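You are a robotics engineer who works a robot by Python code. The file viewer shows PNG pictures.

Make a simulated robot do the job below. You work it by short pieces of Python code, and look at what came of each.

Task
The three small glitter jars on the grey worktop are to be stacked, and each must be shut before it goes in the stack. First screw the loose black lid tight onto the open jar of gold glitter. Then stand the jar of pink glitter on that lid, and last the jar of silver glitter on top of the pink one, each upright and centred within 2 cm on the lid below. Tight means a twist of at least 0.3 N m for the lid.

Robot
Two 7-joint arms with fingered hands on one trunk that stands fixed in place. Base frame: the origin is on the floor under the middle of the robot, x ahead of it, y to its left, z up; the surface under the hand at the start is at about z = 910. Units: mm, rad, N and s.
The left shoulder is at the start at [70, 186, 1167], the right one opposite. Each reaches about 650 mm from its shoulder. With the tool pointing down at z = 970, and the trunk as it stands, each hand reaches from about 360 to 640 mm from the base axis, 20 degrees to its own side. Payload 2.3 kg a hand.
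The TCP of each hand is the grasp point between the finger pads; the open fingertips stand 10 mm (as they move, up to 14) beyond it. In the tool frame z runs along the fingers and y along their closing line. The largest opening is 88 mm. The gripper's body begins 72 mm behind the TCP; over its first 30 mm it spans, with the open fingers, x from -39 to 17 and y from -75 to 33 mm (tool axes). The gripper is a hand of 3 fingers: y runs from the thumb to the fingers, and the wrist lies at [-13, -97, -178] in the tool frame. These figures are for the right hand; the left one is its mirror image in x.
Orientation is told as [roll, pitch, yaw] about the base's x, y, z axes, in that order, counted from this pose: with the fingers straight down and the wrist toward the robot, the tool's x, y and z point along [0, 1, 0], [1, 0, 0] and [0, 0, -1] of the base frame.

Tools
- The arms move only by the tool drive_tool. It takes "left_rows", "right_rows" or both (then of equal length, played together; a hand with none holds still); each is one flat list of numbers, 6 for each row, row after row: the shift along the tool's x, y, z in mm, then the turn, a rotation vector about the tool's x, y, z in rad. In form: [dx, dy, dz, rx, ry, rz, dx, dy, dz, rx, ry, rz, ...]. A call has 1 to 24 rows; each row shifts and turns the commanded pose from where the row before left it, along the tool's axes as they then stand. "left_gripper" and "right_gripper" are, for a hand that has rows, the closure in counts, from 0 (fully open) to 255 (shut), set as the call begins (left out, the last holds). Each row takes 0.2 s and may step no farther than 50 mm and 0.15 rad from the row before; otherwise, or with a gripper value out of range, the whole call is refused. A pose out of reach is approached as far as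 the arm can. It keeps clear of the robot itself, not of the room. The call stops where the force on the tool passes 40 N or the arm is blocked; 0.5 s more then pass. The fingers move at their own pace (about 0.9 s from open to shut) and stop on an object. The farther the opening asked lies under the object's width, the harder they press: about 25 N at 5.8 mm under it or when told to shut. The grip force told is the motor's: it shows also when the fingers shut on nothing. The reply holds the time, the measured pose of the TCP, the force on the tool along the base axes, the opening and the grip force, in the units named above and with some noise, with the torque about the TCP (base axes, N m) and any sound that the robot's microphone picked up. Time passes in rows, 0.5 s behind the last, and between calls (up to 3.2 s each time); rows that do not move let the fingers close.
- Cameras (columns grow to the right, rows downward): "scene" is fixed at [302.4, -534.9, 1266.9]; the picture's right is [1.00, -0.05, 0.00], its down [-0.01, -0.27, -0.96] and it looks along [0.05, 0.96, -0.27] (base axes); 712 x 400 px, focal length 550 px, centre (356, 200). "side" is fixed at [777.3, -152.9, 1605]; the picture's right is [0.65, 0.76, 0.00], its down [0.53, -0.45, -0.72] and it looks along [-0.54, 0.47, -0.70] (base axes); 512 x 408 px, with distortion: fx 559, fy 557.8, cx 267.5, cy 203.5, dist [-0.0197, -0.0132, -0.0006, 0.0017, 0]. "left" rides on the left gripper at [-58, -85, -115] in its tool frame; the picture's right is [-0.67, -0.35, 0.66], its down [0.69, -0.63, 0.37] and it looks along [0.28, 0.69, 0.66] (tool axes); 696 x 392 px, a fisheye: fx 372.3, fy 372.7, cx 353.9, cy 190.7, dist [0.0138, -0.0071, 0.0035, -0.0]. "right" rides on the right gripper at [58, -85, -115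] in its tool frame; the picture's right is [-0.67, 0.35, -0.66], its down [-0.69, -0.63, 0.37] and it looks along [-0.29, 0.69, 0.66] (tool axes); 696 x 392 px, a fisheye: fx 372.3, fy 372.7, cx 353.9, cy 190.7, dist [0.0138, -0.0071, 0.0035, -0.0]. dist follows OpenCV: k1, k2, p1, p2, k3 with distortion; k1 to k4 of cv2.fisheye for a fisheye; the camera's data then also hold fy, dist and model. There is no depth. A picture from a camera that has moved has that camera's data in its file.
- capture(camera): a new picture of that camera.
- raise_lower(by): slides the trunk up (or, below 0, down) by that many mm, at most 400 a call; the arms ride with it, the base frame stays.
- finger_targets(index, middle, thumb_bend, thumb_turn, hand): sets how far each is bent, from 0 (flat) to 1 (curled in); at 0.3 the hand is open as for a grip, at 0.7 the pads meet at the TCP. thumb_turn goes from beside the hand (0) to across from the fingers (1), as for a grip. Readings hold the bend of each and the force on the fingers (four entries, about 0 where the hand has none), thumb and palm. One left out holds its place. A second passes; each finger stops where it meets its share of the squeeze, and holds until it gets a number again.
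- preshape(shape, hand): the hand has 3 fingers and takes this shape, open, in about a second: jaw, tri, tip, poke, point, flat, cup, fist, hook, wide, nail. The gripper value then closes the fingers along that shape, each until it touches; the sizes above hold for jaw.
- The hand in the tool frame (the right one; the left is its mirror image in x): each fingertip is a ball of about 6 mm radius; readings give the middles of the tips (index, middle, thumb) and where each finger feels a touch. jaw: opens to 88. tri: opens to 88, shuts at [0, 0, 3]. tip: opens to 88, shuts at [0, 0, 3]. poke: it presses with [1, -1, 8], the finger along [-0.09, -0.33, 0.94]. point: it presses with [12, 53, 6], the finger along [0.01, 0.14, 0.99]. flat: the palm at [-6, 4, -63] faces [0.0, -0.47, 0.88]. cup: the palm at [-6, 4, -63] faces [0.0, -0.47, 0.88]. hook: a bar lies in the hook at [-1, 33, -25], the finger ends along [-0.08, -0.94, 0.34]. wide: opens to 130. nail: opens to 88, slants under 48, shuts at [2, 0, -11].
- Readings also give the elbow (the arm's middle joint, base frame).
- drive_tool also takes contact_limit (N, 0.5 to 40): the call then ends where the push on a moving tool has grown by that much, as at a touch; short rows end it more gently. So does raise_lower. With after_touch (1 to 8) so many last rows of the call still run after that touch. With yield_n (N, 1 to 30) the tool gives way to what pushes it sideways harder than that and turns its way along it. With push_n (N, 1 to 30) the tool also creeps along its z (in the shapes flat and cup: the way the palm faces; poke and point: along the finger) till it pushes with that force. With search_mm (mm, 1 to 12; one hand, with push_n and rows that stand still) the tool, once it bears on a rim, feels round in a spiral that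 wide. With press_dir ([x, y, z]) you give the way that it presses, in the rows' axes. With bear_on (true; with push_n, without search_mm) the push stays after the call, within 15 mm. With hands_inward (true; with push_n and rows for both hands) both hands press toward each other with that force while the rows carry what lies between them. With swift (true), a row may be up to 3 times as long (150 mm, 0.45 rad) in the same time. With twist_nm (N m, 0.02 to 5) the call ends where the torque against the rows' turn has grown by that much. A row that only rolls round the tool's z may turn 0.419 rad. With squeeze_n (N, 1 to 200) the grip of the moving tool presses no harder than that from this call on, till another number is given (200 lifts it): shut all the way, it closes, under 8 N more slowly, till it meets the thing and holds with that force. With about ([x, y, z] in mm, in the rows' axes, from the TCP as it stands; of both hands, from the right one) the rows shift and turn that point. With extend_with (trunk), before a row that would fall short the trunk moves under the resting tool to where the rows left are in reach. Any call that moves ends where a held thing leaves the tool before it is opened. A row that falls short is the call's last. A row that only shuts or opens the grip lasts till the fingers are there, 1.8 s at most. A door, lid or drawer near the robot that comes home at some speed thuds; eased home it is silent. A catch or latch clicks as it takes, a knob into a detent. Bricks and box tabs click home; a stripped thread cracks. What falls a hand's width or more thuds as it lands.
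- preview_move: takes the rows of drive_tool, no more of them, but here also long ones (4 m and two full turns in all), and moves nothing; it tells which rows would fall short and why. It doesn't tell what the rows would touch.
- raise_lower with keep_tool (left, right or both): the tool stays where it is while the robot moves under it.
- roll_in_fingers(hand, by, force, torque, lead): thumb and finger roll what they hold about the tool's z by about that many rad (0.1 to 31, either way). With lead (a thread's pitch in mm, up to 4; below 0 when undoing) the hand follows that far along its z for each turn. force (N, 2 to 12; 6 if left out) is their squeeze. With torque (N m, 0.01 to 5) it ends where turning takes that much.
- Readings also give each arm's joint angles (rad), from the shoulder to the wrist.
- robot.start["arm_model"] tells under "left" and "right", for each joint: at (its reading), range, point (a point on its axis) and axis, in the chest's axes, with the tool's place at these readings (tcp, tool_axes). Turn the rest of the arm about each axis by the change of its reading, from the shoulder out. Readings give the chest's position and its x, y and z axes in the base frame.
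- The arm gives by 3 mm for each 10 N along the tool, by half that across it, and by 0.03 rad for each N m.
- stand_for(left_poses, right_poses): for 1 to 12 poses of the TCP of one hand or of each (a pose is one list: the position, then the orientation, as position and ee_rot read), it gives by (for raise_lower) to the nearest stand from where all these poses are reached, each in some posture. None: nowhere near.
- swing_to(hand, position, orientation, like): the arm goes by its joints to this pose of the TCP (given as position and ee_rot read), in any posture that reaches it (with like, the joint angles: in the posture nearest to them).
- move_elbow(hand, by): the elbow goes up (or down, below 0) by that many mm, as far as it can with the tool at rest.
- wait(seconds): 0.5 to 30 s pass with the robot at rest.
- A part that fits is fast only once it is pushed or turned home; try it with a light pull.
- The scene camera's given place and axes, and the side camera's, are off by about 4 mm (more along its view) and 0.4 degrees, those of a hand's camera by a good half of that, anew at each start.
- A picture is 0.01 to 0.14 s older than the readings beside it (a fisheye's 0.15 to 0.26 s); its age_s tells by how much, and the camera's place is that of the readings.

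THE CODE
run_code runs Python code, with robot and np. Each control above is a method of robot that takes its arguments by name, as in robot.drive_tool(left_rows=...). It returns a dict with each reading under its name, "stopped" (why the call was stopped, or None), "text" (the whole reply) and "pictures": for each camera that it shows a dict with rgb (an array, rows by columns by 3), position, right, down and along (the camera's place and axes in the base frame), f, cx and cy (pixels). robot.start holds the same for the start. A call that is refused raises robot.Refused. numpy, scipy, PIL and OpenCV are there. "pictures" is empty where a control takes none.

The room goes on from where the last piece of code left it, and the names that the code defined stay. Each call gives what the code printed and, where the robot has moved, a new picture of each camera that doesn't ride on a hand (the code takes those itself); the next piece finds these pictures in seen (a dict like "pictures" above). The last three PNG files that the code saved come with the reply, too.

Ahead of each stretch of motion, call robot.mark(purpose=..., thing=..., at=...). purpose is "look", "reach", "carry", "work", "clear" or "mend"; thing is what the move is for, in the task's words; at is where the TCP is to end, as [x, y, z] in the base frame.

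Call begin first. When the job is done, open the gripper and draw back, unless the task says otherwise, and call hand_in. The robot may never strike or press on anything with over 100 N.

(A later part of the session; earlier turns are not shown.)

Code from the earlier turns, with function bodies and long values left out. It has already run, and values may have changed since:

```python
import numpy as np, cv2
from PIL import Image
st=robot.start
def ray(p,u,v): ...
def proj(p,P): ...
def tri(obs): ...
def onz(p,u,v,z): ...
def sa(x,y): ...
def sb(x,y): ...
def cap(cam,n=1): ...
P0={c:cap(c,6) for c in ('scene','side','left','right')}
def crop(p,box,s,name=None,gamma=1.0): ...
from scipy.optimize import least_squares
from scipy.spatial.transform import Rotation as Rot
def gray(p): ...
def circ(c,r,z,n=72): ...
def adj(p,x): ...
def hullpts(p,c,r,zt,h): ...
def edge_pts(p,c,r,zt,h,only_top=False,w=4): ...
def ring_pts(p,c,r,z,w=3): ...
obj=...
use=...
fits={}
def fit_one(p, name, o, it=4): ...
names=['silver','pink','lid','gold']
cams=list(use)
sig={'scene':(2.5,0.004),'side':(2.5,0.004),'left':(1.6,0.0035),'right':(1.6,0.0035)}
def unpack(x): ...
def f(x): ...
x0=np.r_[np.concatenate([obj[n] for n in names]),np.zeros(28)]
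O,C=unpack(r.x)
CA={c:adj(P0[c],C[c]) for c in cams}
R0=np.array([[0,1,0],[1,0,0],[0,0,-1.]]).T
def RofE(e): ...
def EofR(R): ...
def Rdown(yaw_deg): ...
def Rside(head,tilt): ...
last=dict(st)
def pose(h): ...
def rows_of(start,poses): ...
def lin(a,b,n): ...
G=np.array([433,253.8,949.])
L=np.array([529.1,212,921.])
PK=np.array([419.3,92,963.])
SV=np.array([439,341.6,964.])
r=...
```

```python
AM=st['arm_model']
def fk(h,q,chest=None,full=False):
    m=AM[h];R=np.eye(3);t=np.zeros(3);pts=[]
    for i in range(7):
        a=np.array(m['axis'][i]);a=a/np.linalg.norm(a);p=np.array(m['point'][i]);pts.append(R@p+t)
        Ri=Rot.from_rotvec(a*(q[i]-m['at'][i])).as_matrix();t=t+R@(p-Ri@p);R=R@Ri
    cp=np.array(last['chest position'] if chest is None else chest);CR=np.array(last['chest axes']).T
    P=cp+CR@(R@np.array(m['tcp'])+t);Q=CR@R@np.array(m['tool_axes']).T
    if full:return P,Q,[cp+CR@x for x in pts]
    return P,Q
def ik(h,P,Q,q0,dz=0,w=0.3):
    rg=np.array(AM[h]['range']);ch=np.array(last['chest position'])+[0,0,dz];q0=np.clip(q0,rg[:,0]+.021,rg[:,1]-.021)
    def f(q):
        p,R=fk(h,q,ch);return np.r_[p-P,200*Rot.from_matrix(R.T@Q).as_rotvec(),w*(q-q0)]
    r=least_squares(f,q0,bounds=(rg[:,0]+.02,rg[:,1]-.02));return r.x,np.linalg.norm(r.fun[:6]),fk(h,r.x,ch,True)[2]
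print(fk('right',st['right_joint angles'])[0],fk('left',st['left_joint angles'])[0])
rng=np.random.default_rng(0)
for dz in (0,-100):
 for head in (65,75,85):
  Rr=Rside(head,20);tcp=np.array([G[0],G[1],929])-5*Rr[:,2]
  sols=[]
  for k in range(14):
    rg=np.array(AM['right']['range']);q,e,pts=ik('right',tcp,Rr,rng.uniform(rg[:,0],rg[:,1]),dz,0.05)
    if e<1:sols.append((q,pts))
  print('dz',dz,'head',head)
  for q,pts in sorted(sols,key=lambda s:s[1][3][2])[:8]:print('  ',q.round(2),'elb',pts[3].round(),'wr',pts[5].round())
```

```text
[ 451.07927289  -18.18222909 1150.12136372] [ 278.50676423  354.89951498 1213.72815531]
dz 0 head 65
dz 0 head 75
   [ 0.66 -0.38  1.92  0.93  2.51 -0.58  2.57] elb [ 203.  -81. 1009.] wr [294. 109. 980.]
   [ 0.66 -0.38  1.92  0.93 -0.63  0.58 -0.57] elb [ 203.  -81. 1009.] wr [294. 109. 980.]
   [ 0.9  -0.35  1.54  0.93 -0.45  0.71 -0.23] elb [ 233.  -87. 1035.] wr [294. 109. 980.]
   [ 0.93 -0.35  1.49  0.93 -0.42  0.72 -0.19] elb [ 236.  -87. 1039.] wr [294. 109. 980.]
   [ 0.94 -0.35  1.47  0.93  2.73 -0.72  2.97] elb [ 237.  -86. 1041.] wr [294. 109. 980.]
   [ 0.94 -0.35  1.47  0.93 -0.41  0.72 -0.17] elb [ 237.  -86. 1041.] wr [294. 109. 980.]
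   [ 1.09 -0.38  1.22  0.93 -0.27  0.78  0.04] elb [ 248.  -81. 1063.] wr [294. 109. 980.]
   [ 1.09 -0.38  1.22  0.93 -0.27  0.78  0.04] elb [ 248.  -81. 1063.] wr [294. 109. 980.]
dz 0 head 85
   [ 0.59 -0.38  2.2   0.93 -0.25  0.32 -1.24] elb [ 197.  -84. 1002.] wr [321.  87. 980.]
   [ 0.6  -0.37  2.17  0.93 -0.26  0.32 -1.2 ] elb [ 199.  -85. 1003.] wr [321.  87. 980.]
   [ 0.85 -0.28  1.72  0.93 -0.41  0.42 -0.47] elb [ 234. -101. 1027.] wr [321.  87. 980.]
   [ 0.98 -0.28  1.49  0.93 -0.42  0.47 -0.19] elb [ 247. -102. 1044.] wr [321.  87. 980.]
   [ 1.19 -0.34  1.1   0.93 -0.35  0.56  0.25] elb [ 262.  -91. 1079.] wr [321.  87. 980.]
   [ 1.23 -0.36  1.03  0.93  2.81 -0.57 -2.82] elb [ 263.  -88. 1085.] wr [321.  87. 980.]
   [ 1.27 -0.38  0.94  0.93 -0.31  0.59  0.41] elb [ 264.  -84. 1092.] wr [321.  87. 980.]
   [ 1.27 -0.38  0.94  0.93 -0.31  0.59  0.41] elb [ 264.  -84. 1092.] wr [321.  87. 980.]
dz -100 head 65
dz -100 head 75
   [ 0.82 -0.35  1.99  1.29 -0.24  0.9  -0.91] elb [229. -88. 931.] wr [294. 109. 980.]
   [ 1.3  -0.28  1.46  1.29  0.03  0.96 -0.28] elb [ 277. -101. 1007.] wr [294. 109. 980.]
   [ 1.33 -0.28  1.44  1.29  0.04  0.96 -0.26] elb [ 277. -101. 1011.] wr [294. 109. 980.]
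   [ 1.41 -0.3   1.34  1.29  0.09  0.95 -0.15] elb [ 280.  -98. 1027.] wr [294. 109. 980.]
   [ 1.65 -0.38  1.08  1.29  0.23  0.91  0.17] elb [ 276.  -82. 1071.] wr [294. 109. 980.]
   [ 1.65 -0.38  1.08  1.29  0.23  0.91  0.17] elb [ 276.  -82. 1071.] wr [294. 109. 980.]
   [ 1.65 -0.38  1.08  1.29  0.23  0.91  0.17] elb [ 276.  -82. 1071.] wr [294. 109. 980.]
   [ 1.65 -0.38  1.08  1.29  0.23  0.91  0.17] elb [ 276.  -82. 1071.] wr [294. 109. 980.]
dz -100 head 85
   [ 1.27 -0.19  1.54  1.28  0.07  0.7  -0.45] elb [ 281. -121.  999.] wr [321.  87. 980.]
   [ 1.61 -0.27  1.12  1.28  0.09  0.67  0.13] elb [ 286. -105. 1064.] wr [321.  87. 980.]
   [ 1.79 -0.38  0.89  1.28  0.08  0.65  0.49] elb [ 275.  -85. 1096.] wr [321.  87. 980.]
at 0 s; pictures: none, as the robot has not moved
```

```python
def prev(l=None,r=None):
    kw={}
    if l:kw['left_rows']=rows_of(pose('left'),l)
    if r:kw['right_rows']=rows_of(pose('right'),r)
    t=robot.preview_move(**kw)['text'];print('\n'.join(x for x in t.split('\n') if 'fingertips' not in x))
for head,tilt in ((76,22),(79,22),(82,24)):
  Rr=Rside(head,tilt);tcp=np.array([G[0],G[1],929])-5*Rr[:,2]
  pre=tcp-15*Rr[:,2]+[0,0,60]
  rp=lin(pose('right'),(pre,Rr),6)+lin((pre,Rr),(tcp,Rr),2)
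  print('----',head,tilt);prev(r=rp)
  for y0 in (15,):
    a=(np.array([L[0],L[1],975.]),Rdown(y0));a2=(np.array([L[0],L[1],925.]),Rdown(y0));b=(np.array([G[0],G[1],968.]),Rdown(y0))
    lp=lin(pose('left'),a,6)+lin(a,a2,2)+[(a[0]+[0,0,15],a[1]),(b[0]+[0,0,20],b[1]),b]+[(b[0],Rdown(y0-15*k)) for k in range(1,11)]
    prev(l=lp,r=rp+[rp[-1]]*(len(lp)-len(rp)))
for yw in (45,30,0,-45,-90,-120):
  sols=[]
  for k in range(10):
    rg=np.array(AM['left']['range']);q,e,pts=ik('left',np.array([G[0],G[1],968.]),Rdown(yw),rng.uniform(rg[:,0],rg[:,1]),0,0.05)
    if e<1:sols.append((q,pts))
  print('yaw',yw)
  for q,pts in sorted(sols,key=lambda s:s[1][3][2])[::2]:print('  ',q.round(2),'elb',pts[3].round(),'wr',pts[5].round())
```

```text
---- 76 22
right hand would fall short: row 6, 7, 8 (row 6: joint 5, 7 at its end (1 is at the shoulder); short by 31.0 mm and 0.14 rad; another posture of the arm reaches the last pose; with extend_with the robot looks for a place from which the rows are in reach)
left hand would fall short: row 2, 21 (row 2: the arm would meet the robot's body; short by 42.0 mm and 0.017 rad; no clear posture reaches the last pose from here; it does with the tool turned by [0.0, -0.262, 0.0] rad about the base axes; with extend_with the robot looks for a place from which the rows are in reach)
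right hand would fall short: row 6, 7, 8, 9, 10, 11, 12, 13, 14, 15, 16, 17, 18, 19, 20, 21 (row 6: joint 5, 7 at its end (1 is at the shoulder); short by 31.0 mm and 0.14 rad; another posture of the arm reaches the last pose; with extend_with the robot looks for a place from which the rows are in reach)
---- 79 22
right hand would fall short: row 6, 7, 8 (row 6: joint 5, 7 at its end (1 is at the shoulder); short by 31.0 mm and 0.14 rad; another posture of the arm reaches the last pose; with extend_with the robot looks for a place from which the rows are in reach)
left hand would fall short: row 2, 21 (row 2: the arm would meet the robot's body; short by 42.0 mm and 0.017 rad; no clear posture reaches the last pose from here; it does with the tool turned by [0.0, -0.262, 0.0] rad about the base axes; with extend_with the robot looks for a place from which the rows are in reach)
right hand would fall short: row 6, 7, 8, 9, 10, 11, 12, 13, 14, 15, 16, 17, 18, 19, 20, 21 (row 6: joint 5, 7 at its end (1 is at the shoulder); short by 31.0 mm and 0.14 rad; another posture of the arm reaches the last pose; with extend_with the robot looks for a place from which the rows are in reach)
---- 82 24
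right hand would fall short: row 6, 7, 8 (row 6: joint 5, 7 at its end (1 is at the shoulder); short by 24.0 mm and 0.105 rad; another posture of the arm reaches the last pose; with extend_with the robot looks for a place from which the rows are in reach)
left hand would fall short: row 2, 21 (row 2: the arm would meet the robot's body; short by 42.0 mm and 0.017 rad; no clear posture reaches the last pose from here; it does with the tool turned by [0.0, -0.262, 0.0] rad about the base axes; with extend_with the robot looks for a place from which the rows are in reach)
right hand would fall short: row 6, 7, 8, 9, 10, 11, 12, 13, 14, 15, 16, 17, 18, 19, 20, 21 (row 6: joint 5, 7 at its end (1 is at the shoulder); short by 24.0 mm and 0.105 rad; another posture of the arm reaches the last pose; with extend_with the robot looks for a place from which the rows are in reach)
yaw 45
   [ 1.18  0.91  1.98  1.95  0.73  1.82 -1.53] elb [ 219.  354. 1114.] wr [ 355.  194. 1146.]
   [-1.13  2.3  -2.23  1.95 -2.05 -1.37  1.96] elb [ 227.  345. 1223.] wr [ 356.  194. 1146.]
   [ 2.35 -0.38 -0.35  1.95  0.54 -0.03  0.37] elb [ 240.  108. 1301.] wr [ 356.  194. 1146.]
   [ 2.35 -0.38 -0.35  1.95 -2.6   0.03 -2.77] elb [ 240.  108. 1301.] wr [ 355.  194. 1146.]
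yaw 30
   [ 0.95  0.96  2.26  2.02  0.67  1.71 -1.86] elb [ 198.  363. 1092.] wr [ 343.  216. 1146.]
   [ 1.45  1.07  1.63  2.02  0.85  1.5  -1.64] elb [ 201.  375. 1151.] wr [ 343.  216. 1146.]
   [ 2.35  0.68  0.41  2.02  1.11  0.89 -1.22] elb [ 216.  323. 1280.] wr [ 343.  216. 1146.]
   [ 2.42 -0.15 -0.25  2.02  0.17  0.15  0.34] elb [ 238.  157. 1321.] wr [ 343.  216. 1146.]
   [ 2.42 -0.13 -0.23  2.02 -2.81 -0.15 -2.98] elb [ 238.  162. 1322.] wr [ 343.  216. 1146.]
yaw 0
   [ 1.57  1.24  1.49  1.99 -2.1  -1.05  0.91] elb [ 167.  394. 1163.] wr [ 336.  266. 1146.]
   [ 2.05  1.17  0.9   1.99  1.08  0.88 -2.11] elb [ 172.  389. 1202.] wr [ 336.  267. 1146.]
yaw -45
   [0.81 1.06 2.55 1.63 1.51 1.27 2.69] elb [ 173.  379. 1095.] wr [ 373.  331. 1146.]
   [-1.13  1.99 -2.24  1.62 -1.05 -0.73 -0.6 ] elb [ 176.  388. 1199.] wr [ 374.  331. 1146.]
   [2.36 0.86 0.25 1.63 2.84 0.49 2.04] elb [ 195.  356. 1258.] wr [ 373.  331. 1146.]
   [ 2.38  0.47 -0.18  1.62  0.79 -0.6  -1.92] elb [ 228.  293. 1295.] wr [ 374.  331. 1146.]
yaw -90
   [ 1.24  0.83  2.16  0.98 -1.3  -1.66 -1.44] elb [ 235.  341. 1123.] wr [ 446.  351. 1146.]
   [ 1.35  0.87  1.91  0.98 -1.14 -1.57 -1.47] elb [ 234.  346. 1137.] wr [ 446.  351. 1146.]
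   [1.62 0.88 1.37 0.98 2.34 1.42 1.57] elb [ 234.  347. 1169.] wr [ 446.  351. 1146.]
   [ 1.69  0.86  1.21  0.98 -0.7  -1.38 -1.61] elb [ 236.  346. 1177.] wr [ 446.  351. 1146.]
yaw -120
at 0 s; pictures: scene, side
```

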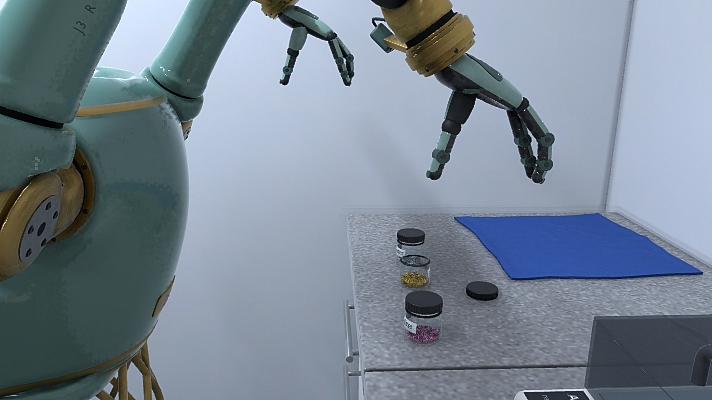

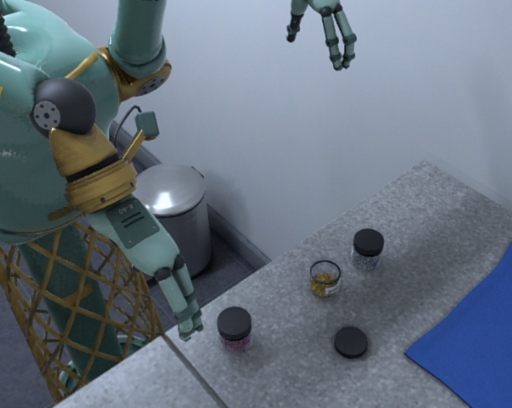

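```python
qr0=np.array(st['right_joint angles']);ql0=np.array(st['left_joint angles'])
head,tilt=79,21
Rr=Rside(head,tilt);tcpR=np.array([G[0],G[1],929])-5*Rr[:,2];preR=tcpR-15*Rr[:,2]+[0,0,60]
for like in ([1.1,-0.3,1.4,0.95,-0.4,0.6,-0.1],[1.5,-0.33,1.0,0.95,-0.4,0.6,0.3]):
    q1,e,pts=ik('right',preR,Rr,np.array(like));print(q1.round(2),e,pts[3].round())
    rp=[fk('right',qr0+(q1-qr0)*k/16) for k in range(1,17)]
    for p,R in rp[1::2]:print('   ',p.round(),np.degrees(EofR(R)).round())
    prev(r=rp+lin(rp[-1],(tcpR,Rr),3))
# left: minimal-motion tracking
q=ql0.copy();a=(np.array([L[0],L[1],975.]),Rdown(0))
for p,R in lin(pose('left'),a,8)+[(np.array([G[0],G[1],968.]),Rdown(y)) for y in (0,15,30,0,-30,-60,-90,-105)]:
    q,e,pts=ik('left',p,R,q);print(q.round(2),round(e,1),pts[3].round())
im=crop(P0['scene'],(350,0,570,200),5,None,0.8);a_=np.array(im)
pr,Rq=pose('right')
for t in [(58,-85,-115),(0,0,0),(-13,-50,-113),(-13,-97,-178),(5,49,2),(-9,50,3),(0,-50,1)]:
    u,v=proj(CA['scene'],pr+Rq@np.array(t))[0];cv2.circle(a_,(int((u-350+.5)*5),int((v+.5)*5)),5,(255,0,0),-1)
Image.fromarray(a_).save('a.png')
```

```text
[ 1.23 -0.19  1.42  1.32 -0.06  0.85 -0.27] 0.000692354411077816 [ 278. -120. 1089.]
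    [ 442.   54. 1101.] [ 9.  3. 15.]
    [ 422.  121. 1068.] [21.  1. 26.]
    [ 400.  178. 1052.] [33. -3. 31.]
    [ 385.  221. 1050.] [45. -9. 30.]
    [ 384.  249. 1053.] [ 56. -12.  24.]
    [ 395.  260. 1050.] [ 65. -12.  13.]
    [ 413.  255. 1033.] [70. -7.  1.]
    [429. 235. 996.] [ 69.  -0. -11.]
every row is in reach
[ 1.55 -0.3   1.04  1.32  0.06  0.85  0.21] 0.0006966651304927949 [ 283.  -99. 1149.]
    [ 452.   43. 1111.] [ 9.  1. 10.]
    [ 444.  100. 1081.] [20.  0. 17.]
    [ 434.  150. 1061.] [31. -2. 20.]
    [ 425.  191. 1050.] [41. -5. 20.]
    [ 420.  220. 1042.] [51. -7. 16.]
    [ 421.  237. 1033.] [60. -7.  8.]
    [ 425.  242. 1019.] [66. -4. -1.]
    [429. 235. 996.] [ 69.  -0. -11.]
every row is in reach
[ 2.46 -0.3  -1.63  1.89 -1.83  1.62  1.54] 0.0 [ 213.  141. 1341.]
[ 2.36 -0.38 -1.54  1.96 -1.7   1.54  1.56] 0.0 [ 227.  122. 1322.]
[ 2.54 -0.38 -1.15  1.98 -1.74  1.19  1.63] 0.0 [ 204.  120. 1341.]
[ 2.5  -0.38 -0.98  1.96 -1.65  1.03  1.66] 0.0 [ 212.  118. 1334.]
[ 2.42 -0.38 -0.86  1.9  -1.56  0.91  1.69] 0.0 [ 227.  117. 1320.]
[ 2.31 -0.38 -0.78  1.79 -1.49  0.81  1.74] 0.0 [ 243.  115. 1301.]
[ 2.18 -0.38 -0.73  1.63 -1.45  0.73  1.82] 0.0 [ 260.  115. 1276.]
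[ 2.03 -0.37 -0.72  1.42 -1.47  0.65  1.96] 0.0 [ 275.  117. 1247.]
[ 2.17 -0.38 -0.74  1.99 -1.09  0.85  1.32] 0.0 [ 261.  115. 1274.]
[ 2.27 -0.38 -0.58  2.03 -1.    0.55  1.44] 0.0 [ 249.  112. 1291.]
[ 2.33 -0.38 -0.45  2.02 -0.93  0.27  1.6 ] 0.0 [ 242.  110. 1299.]
[ 2.3  -0.22 -0.56  1.99 -1.11  0.65  1.18] 0.0 [ 253.  148. 1301.]
[ 2.23 -0.05 -0.63  1.78 -1.49  0.95  0.99] 0.0 [ 264.  187. 1291.]
[ 2.1   0.06 -0.67  1.44 -1.8   1.25  0.86] 0.0 [ 277.  213. 1264.]
[ 1.92  0.14 -0.67  0.98 -2.01  1.56  0.74] 0.0 [ 288.  232. 1225.]
[ 1.8   0.18 -0.66  0.69 -2.09  1.73  0.68] 0.0 [ 292.  242. 1198.]
at 0 s; pictures: scene, side, a.png
```

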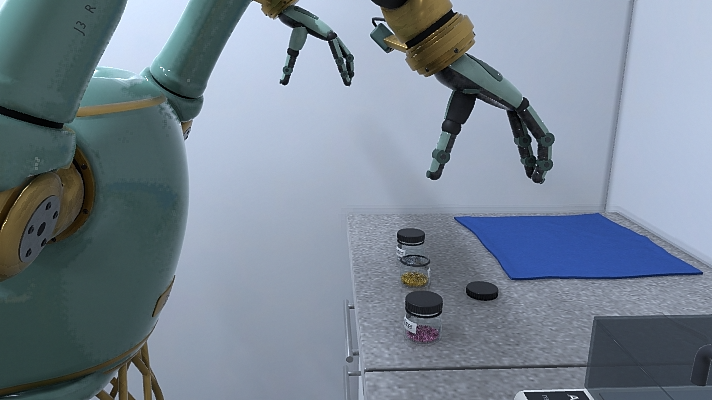

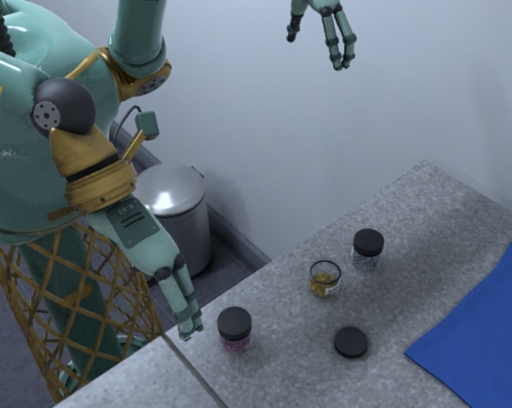

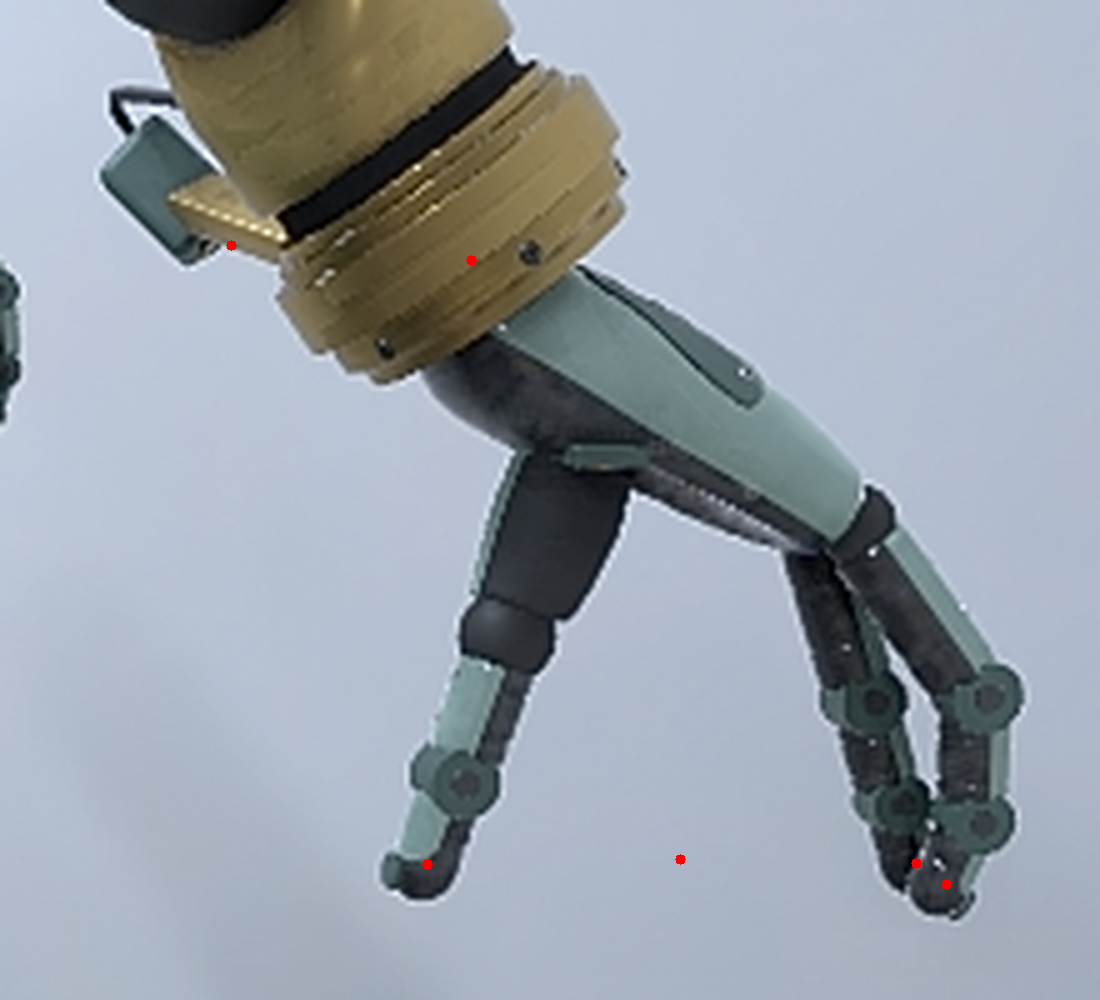

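```python
q1r,e,_=ik('right',preR,Rr,np.array([1.5,-0.33,1.0,0.95,-0.4,0.6,0.3]))
rp=[fk('right',qr0+(q1r-qr0)*k/10) for k in range(1,10)]+[(preR,Rr)]
for y0 in (0,25):
  for like in ([2.0,0.5,0.6,1.4,-2.0,-0.9,1.6],[1.6,0.7,1.2,1.4,-2.2,-1.2,1.4]):
    a=(np.array([L[0],L[1],975.]),Rdown(y0))
    q1,e,pts=ik('left',a[0],a[1],np.array(like));print('yaw',y0,q1.round(2),round(e,1),pts[3].round())
    lp=[fk('left',ql0+(q1-ql0)*k/10) for k in range(1,10)]+[a]
    for p,R in lp[1::2]:print('   ',p.round(),np.degrees(EofR(R)).round())
    b=np.array([G[0],G[1],967.])
    lp+=[(a[0]-[0,0,50],a[1]),a,(b+[0,0,20],Rdown(y0)),(b,Rdown(y0))]+[(b,Rdown(y)) for y in np.linspace(y0,-110,10)[1:]]
    r_=rp+[(tcpR,Rr)]*(len(lp)-len(rp))
    prev(l=lp,r=r_)
for y0 in (0,15,30):
    a=(np.array([L[0],L[1],975.]),Rdown(0));lp=lin(pose('left'),a,10)
    lp+=[(a[0]-[0,0,50],a[1]),a,(b+[0,0,20],Rdown(y0)),(b,Rdown(y0))]+[(b,Rdown(y)) for y in np.linspace(y0,-110,10)[1:]]
    print('straight',y0);prev(l=lp,r=rp+[(tcpR,Rr)]*(len(lp)-len(rp)))
```

```text
yaw 0 [ 1.99  0.65  0.8   1.42 -1.67 -0.66  0.9 ] 0.0 [ 254.  310. 1229.]
    [ 355.  383. 1099.] [  4.   7. -10.]
    [423. 350. 995.] [  6.   7. -18.]
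    [478. 285. 937.] [  7.   2. -18.]
    [516. 229. 936.] [  5.  -2. -11.]
    [529. 212. 975.] [0. 0. 0.]
every row is in reach
yaw 0 [ 1.68  0.78  1.35  1.42 -1.93 -0.94  0.81] 0.0 [ 250.  330. 1179.]
    [ 353.  369. 1059.] [  2.  13. -15.]
    [408. 303. 929.] [  1.  13. -27.]
    [459. 208. 879.] [  2.   6. -29.]
    [509. 165. 910.] [  3.  -1. -18.]
    [529. 212. 975.] [0. 0. 0.]
left hand would fall short: row 7, 8 (row 7: the arm would meet the other arm; short by 17.0 mm and 0.035 rad; another posture of the arm reaches the last pose; with extend_with the robot looks for a place from which the rows are in reach)
right hand would fall short: row 7, 8 (row 7: the arm would meet the other arm; short by 6.0 mm and 0.052 rad; another posture of the arm reaches the last pose; with extend_with the robot looks for a place from which the rows are in reach)
yaw 25 [ 2.01  0.49  0.74  1.41 -1.77 -0.89  1.48] 0.0 [ 268.  279. 1240.]
    [ 356.  388. 1106.] [ 5.  8. -4.]
    [ 428.  362. 1007.] [ 8.  8. -6.]
    [486. 300. 949.] [ 9.  3. -3.]
    [522. 240. 942.] [ 5. -2.  8.]
    [529. 212. 975.] [ 0.  0. 25.]
left hand would fall short: row 10, 12 (row 10: the arm would meet the robot's body; short by 21.0 mm and 0.157 rad; another posture of the arm reaches the last pose; with extend_with the robot looks for a place from which the rows are in reach)
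yaw 25 [ 1.7   0.65  1.31  1.41 -2.08 -1.2   1.35] 0.0 [ 266.  306. 1184.]
    [ 352.  377. 1063.] [ 4. 15. -9.]
    [413. 318. 934.] [  5.  16. -17.]
    [469. 224. 881.] [  6.   8. -16.]
    [516. 174. 911.] [ 4. -1. -1.]
    [529. 212. 975.] [ 0.  0. 25.]
left hand would fall short: row 7, 8 (row 7: the arm would meet the other arm; short by 32.0 mm and 0.105 rad; another posture of the arm reaches the last pose; with extend_with the robot looks for a place from which the rows are in reach)
right hand would fall short: row 7, 8 (row 7: the arm would meet the other arm; short by 6.0 mm and 0.052 rad; another posture of the arm reaches the last pose; with extend_with the robot looks for a place from which the rows are in reach)
straight 0
every row is in reach
straight 15
every row is in reach
straight 30
left hand would fall short: row 13 (row 13: the arm would meet the robot's body; short by 8.0 mm and 0.035 rad; another posture of the arm reaches the last pose; with extend_with the robot looks for a place from which the rows are in reach)
at 0 s; pictures: scene, side
```

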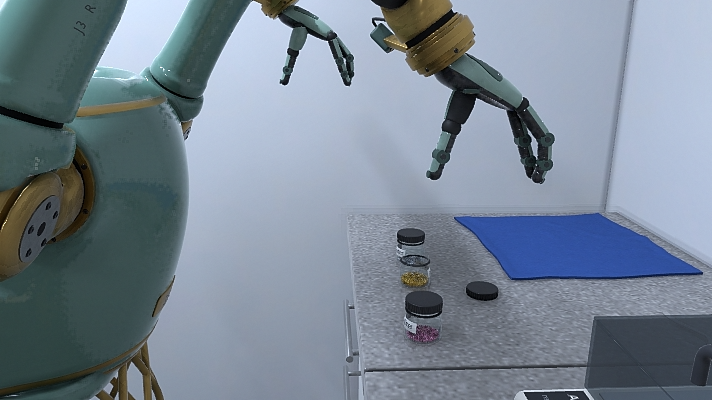

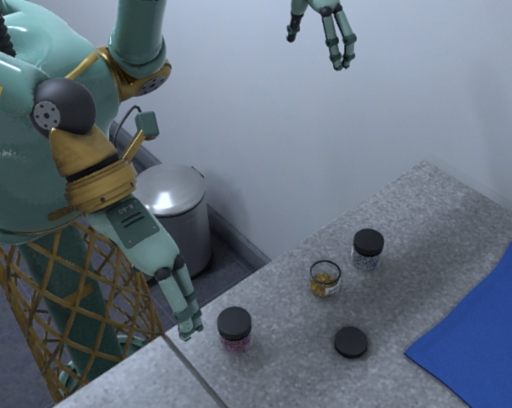

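```python
from scipy.spatial.transform import Slerp
def resample(start,poses,mm=35,rad=0.12,ease=True,n=None):
    ps=[start]+list(poses);s=[0]
    for a,b in zip(ps,ps[1:]):
        s.append(s[-1]+max(np.linalg.norm(np.array(b[0])-a[0])/mm,Rot.from_matrix(a[1].T@b[1]).magnitude()/rad,1e-6))
    s=np.array(s)
    if n is None:n=max(1,int(np.ceil(s[-1]+(1.5 if ease else 0))))
    w=np.ones(n)
    if ease and n>=4:w[0]=.5;w[-1]=.35;w[-2]=.75
    u=np.clip(np.cumsum(w)/w.sum()*s[-1],0,s[-1])
    sl=Slerp(s,Rot.from_matrix([p[1] for p in ps]));X=np.array([p[0] for p in ps],float)
    return [(np.array([np.interp(t,s,X[:,k]) for k in range(3)]),sl(t).as_matrix()) for t in u]
def show(r,hs=('left','right')):
    print('t',r.get('t'),'stopped',r['stopped'])
    for ln in r['text'].split('\n'):
        if any(ln.startswith(h) for h in hs) or not (ln.startswith('left_') or ln.startswith('right_') or ln.startswith('t:') or ln.startswith('chest axes')):print('  ',ln)
def upd(r):
    last.update({k:v for k,v in r.items() if k!='pictures'});return r
def drive(h,poses,grip=None,quiet=False,**kw):
    k={h+'_rows':rows_of(pose(h),poses)}
    if grip is not None:k[h+'_gripper']=int(grip)
    r=upd(robot.drive_tool(**k,**kw))
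    if not quiet:show(r,(h,))
    return r
rp=[fk('right',qr0+(q1r-qr0)*k/20) for k in range(1,21)]
off=pose('right')[0]-fk('right',qr0)[0]
rp=[(p+off*(1-(k+1)/20),R) for k,(p,R) in enumerate(rp)]
path=resample(pose('right'),rp,32,0.12);print(len(path))
t=robot.preview_move(right_rows=rows_of(pose('right'),path+lin(path[-1],(tcpR,Rr),3)))['text'];print(t)
if 'every row' in t:
    robot.mark(purpose='reach',thing='jar of gold glitter',at=[round(float(v)) for v in tcpR])
    r=drive('right',path);print(preR,EofR(Rr))
    P1=cap('right',4);crop(P1,(0,0,696,392),2,'r.png',0.8)
```

```text
16
every row is in reach
right fingertips at the last pose, as now bent (base frame): [[479.0, 242.0, 935.0], [480.0, 238.0, 922.0], [382.0, 258.0, 930.0]]
t 3.8 stopped None
   right_position: [428.7, 235.4, 995.5]
   right_ee_rot: [1.206, 0.0, -0.193]
   right_ft_force: [-0.7, 0.1, -0.2]
   right_torque: [0.02, -0.01, 0.02]
   right_finger_gap: 87.8
   right_grip_force: 0.0
   right_shape: jaw
   right_bend: [0.3, 0.3, 0.3, 0.97]
   right_finger forces: [0.0, 0.1, 0.0, 0.0, 0.0, 0.0]
   right_fingertips: [[4.3, 49.2, 2.3], [-9.0, 50.5, 3.0], [0.2, -49.6, 2.2]]
   right_joint angles: [1.703, -0.38, 0.874, 1.361, 0.112, 0.857, 0.442]
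   right_elbow: [276.0, -83.3, 1177.1]
   right joints allow a turn about the tool's z of: [1.396, -1.396]
   trunk travel left (down, up): [-725.0, 115.0]
   chest position: [5.0, 3.6, 1164.9]
[429.43728913 235.47144151 996.16735899] [ 1.20427718  0.         -0.19198622]
at 4 s; pictures: scene, side, r.png
```

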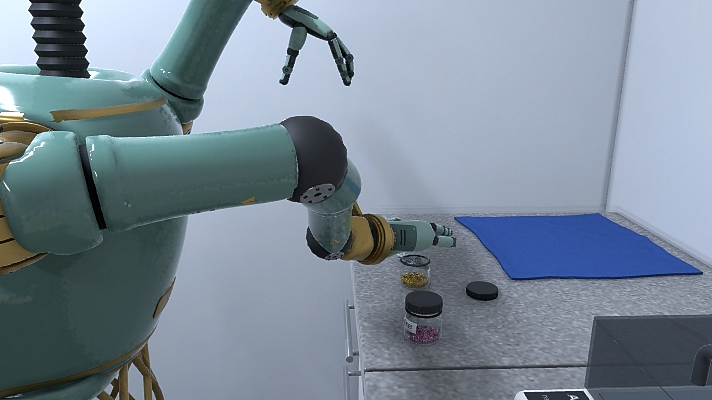

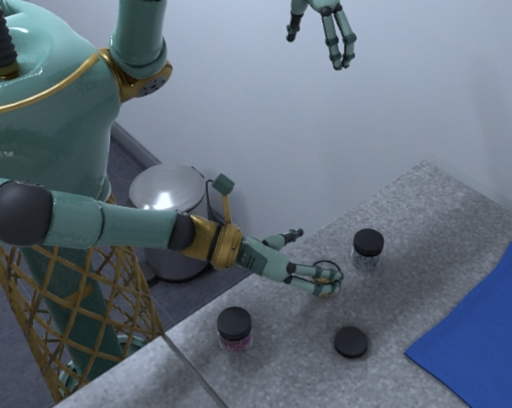

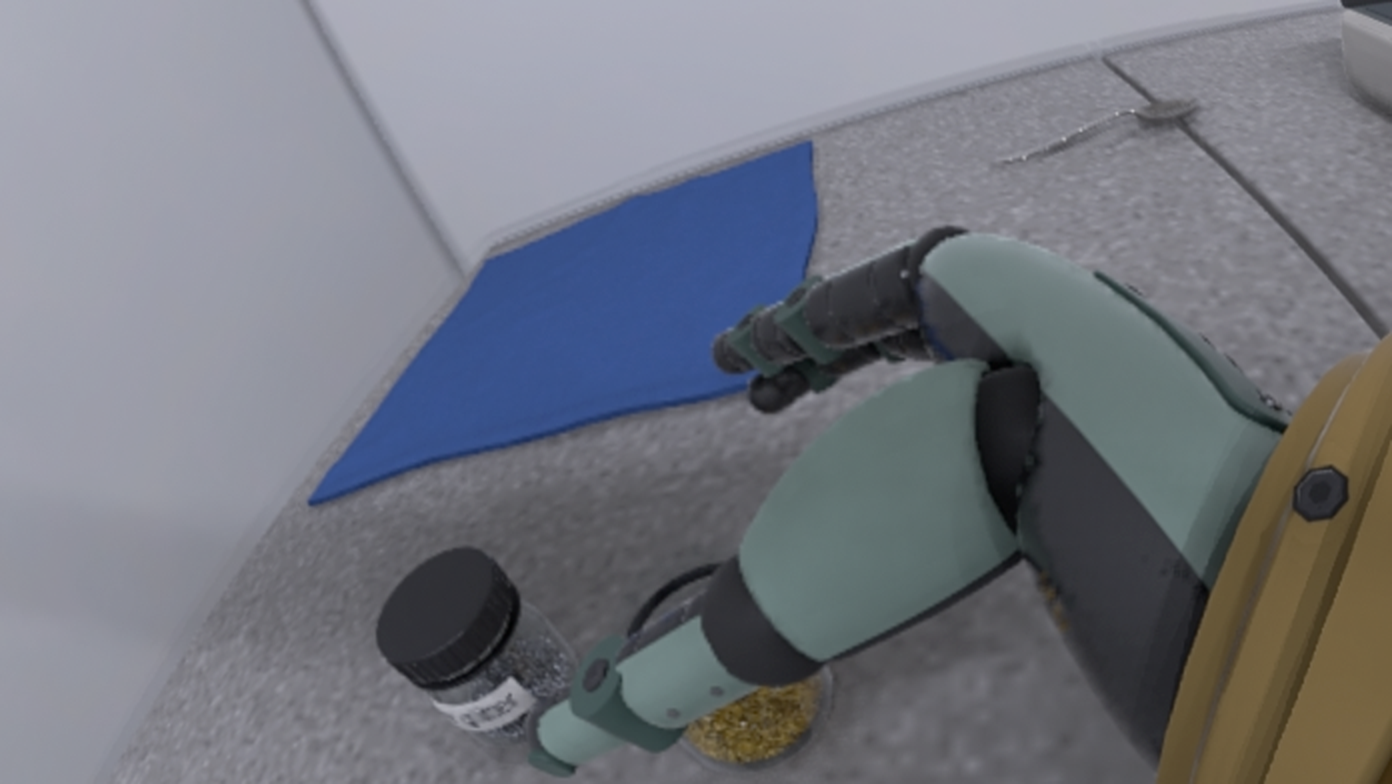

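```python
def overlay(p,box,s,curves,name,pts=(),gamma=0.7):
    a=np.array(crop(p,box,s,None,gamma))
    T=lambda uv:((uv-np.array(box[:2])+.5)*s-.5)
    for c in curves:
        for u,v in T(proj(p,c)):cv2.circle(a,(int(round(u)),int(round(v))),1,(255,40,40),-1)
    for P in pts:
        u,v=T(proj(p,P))[0];cv2.circle(a,(int(round(u)),int(round(v))),4,(255,255,0),-1)
    Image.fromarray(a).save(name)
def tips(h):
    p,R=pose(h);return [p+R@np.array(t) for t in last[h+'_fingertips']]
cur=[circ(G,22,949),circ(G,23,910),circ(SV,23.5,964),circ(SV,23.5,953),circ(SV,23,910)]
overlay(P1,(170,150,450,392),4,cur,'a.png',tips('right'))
Ps=cap('side',3);overlay(adj(Ps,C['side']),(200,160,400,380),5,cur+[circ(PK,23.5,963),circ(L,23.5,921)],'b.png',tips('right'))
```

```text
at 4 s; pictures: a.png, b.png
```

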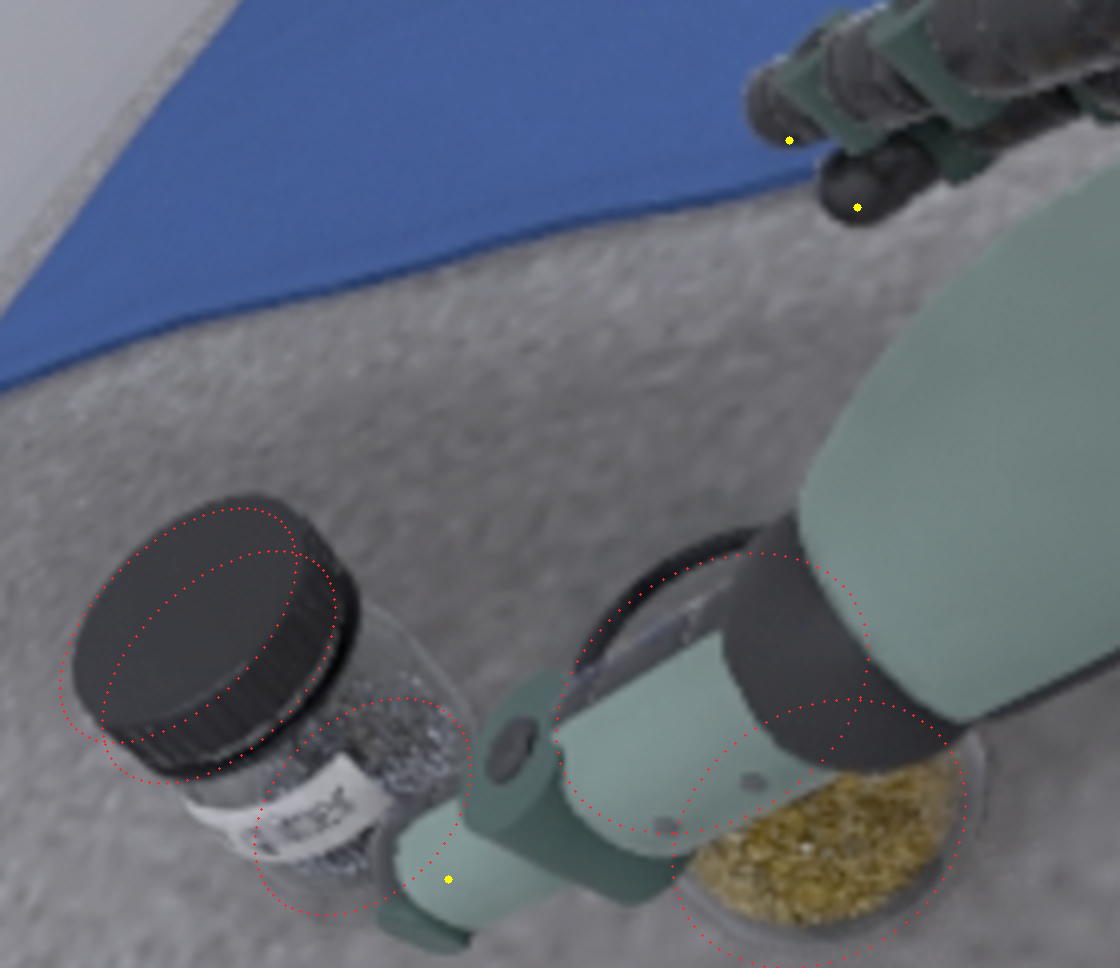

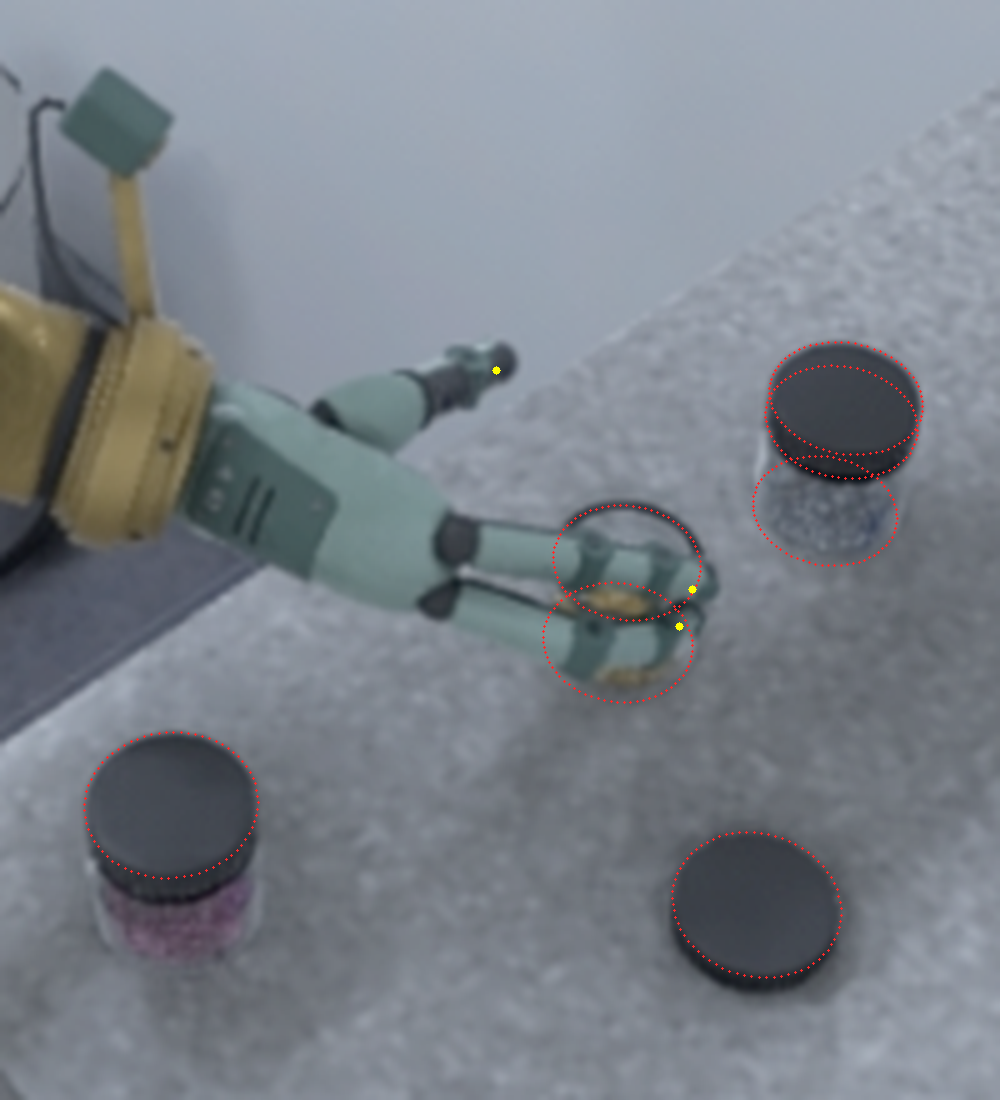

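```python
path=resample(pose('right'),[(tcpR+[0,-1,14],Rr),(tcpR,Rr)],14,0.1)
r=drive('right',path,grip=35,contact_limit=6)
Ps=cap('side',3);overlay(adj(Ps,C['side']),(200,200,400,380),5,[circ(G,22,949)],'b.png',tips('right'))
P1=cap('right',3);overlay(P1,(170,100,500,392),3,[circ(G,22,949),circ(G,23,910)],'a.png',tips('right'))
Pc=cap('scene',3);overlay(adj(Pc,C['scene']),(330,210,520,350),6,[circ(G,22,949)],'c.png',tips('right'))
```

```text
t 7.7 stopped None
   right_position: [430.9, 247.7, 931.6]
   right_ee_rot: [1.204, 0.0, -0.191]
   right_ft_force: [0.1, 0.0, 0.3]
   right_torque: [-0.02, 0.0, -0.01]
   right_finger_gap: 76.7
   right_grip_force: 0.1
   right_shape: jaw
   right_bend: [0.36, 0.35, 0.35, 0.98]
   right_finger forces: [0.0, 0.1, 0.0, 0.0, 0.1, 0.0]
   right_fingertips: [[4.7, 43.7, 3.9], [-8.6, 44.4, 3.3], [0.3, -45.2, 3.0]]
   right_joint angles: [1.292, -0.398, 0.944, 1.018, -0.148, 0.764, 0.304]
   right_elbow: [262.4, -80.6, 1101.1]
   right joints allow a turn about the tool's z of: [0.873, -0.349]
   trunk travel left (down, up): [-725.0, 115.0]
   chest position: [5.4, 2.1, 1167.6]
at 8 s; pictures: scene, side, b.png, a.png, c.png
```

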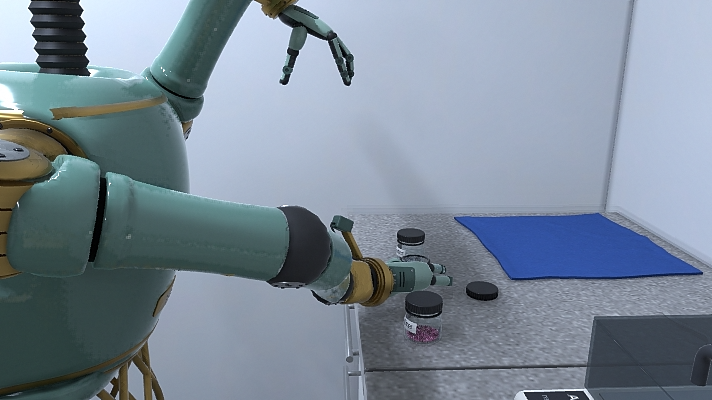

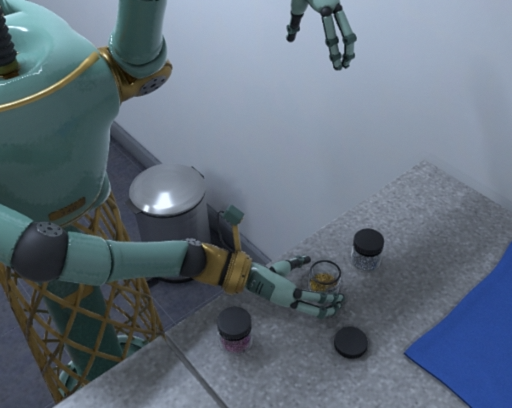

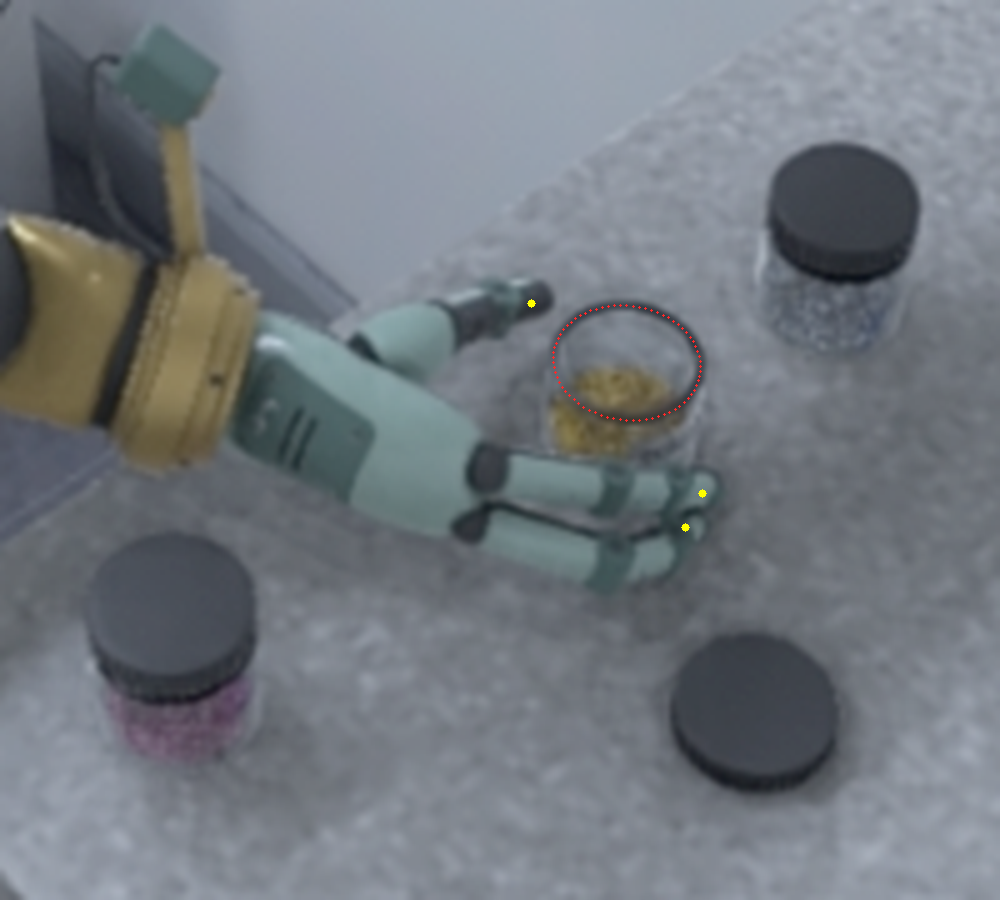

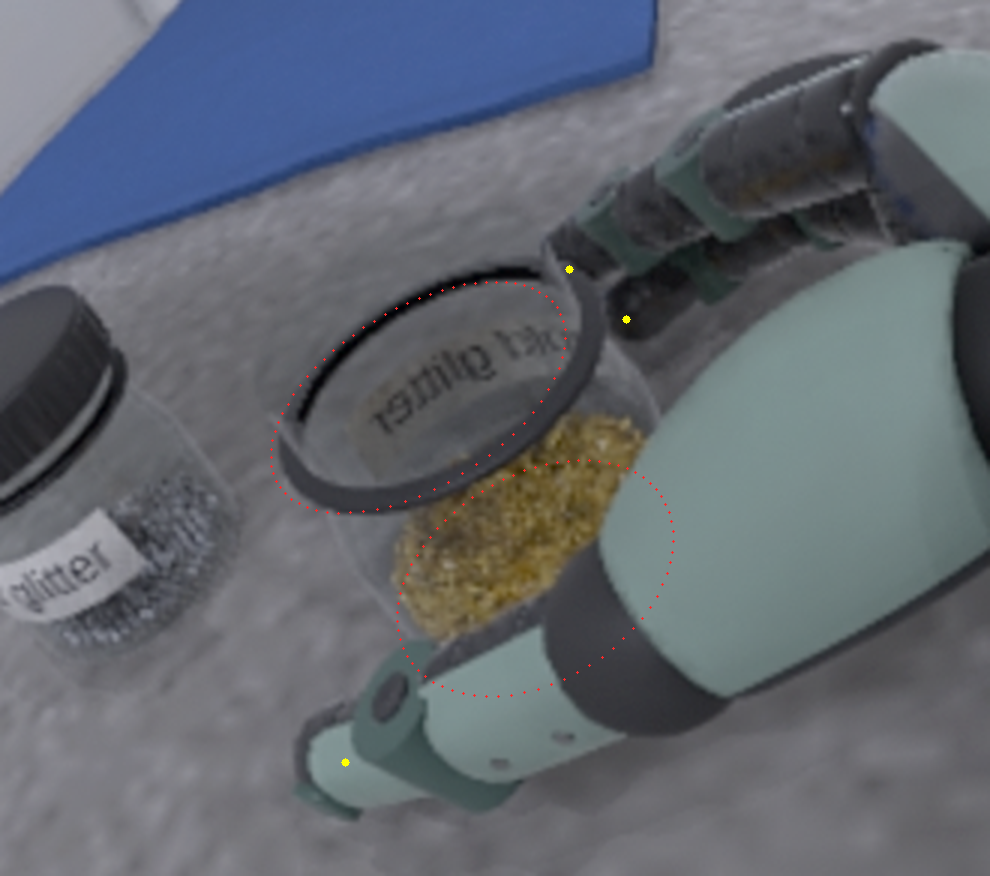

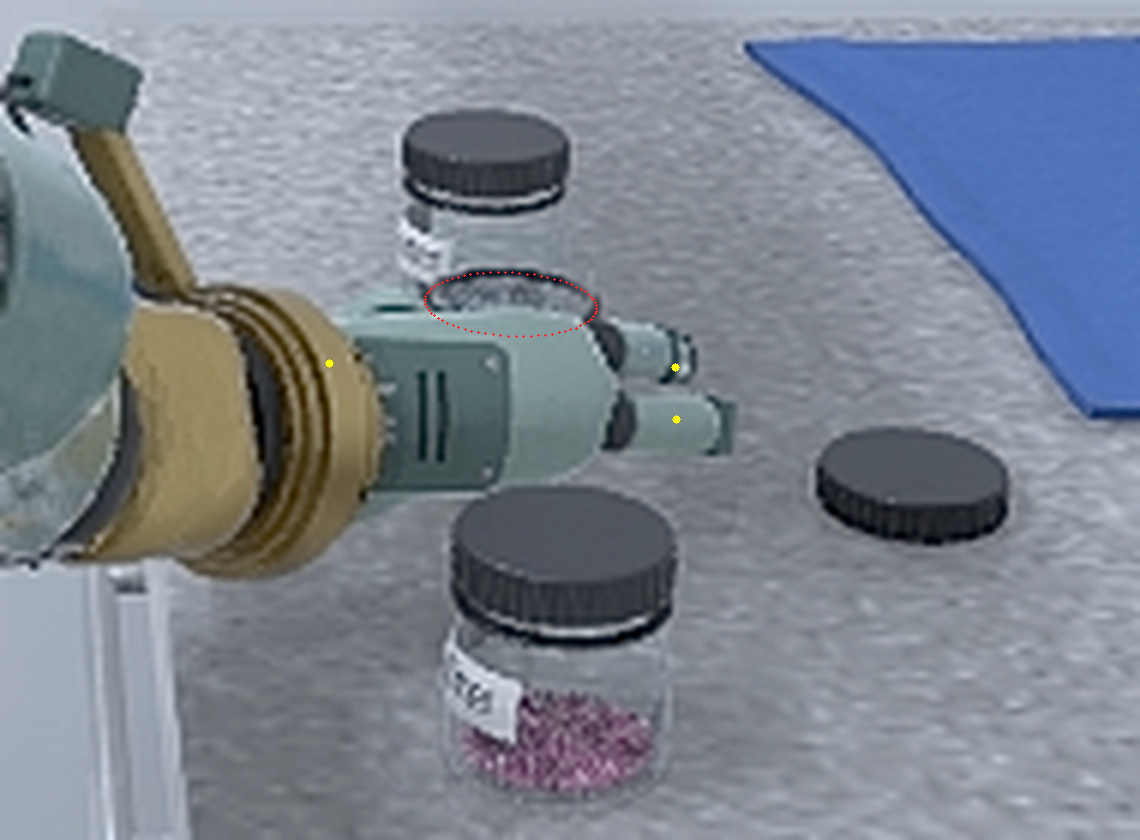

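```python
r=upd(robot.drive_tool(right_rows=[0]*6,right_gripper=255));show(r,('right',))
Ps=cap('side',3);overlay(adj(Ps,C['side']),(240,220,400,380),6,[circ(G,22,949)],'b.png',tips('right'))
P1=cap('right',3);overlay(P1,(170,100,500,392),3,[circ(G,22,949),circ(G,23,910)],'a.png',tips('right'))
```

```text
t 9.8 stopped None
   right_position: [430.8, 247.8, 931.5]
   right_ee_rot: [1.205, 0.0, -0.191]
   right_ft_force: [0.5, -0.3, -0.3]
   right_mean force: [0.12, 0.03, 0.03]
   right_torque: [-0.02, 0.01, 0.0]
   right_finger_gap: 37.5
   right_grip_force: 25.2
   right_shape: jaw
   right_bend: [0.55, 0.55, 0.5, 1.0]
   right_finger forces: [5.1, 2.4, 0.0, 0.0, 7.4, 0.0]
   right_fingertips: [[5.1, 21.7, 3.6], [-8.6, 22.7, 3.1], [-1.0, -28.6, 2.8]]
   right_touch: [[4.4, 17.6, 2.7], [-8.8, 18.4, 5.1], [0.0, -25.4, 3.7]]
   right_joint angles: [1.29, -0.398, 0.944, 1.018, -0.148, 0.763, 0.304]
   right_elbow: [262.4, -80.6, 1101.1]
   right joints allow a turn about the tool's z of: [0.873, -0.349]
   trunk travel left (down, up): [-725.0, 115.0]
   chest position: [5.3, 2.1, 1167.6]
at 10 s; pictures: scene, side, b.png, a.png
```

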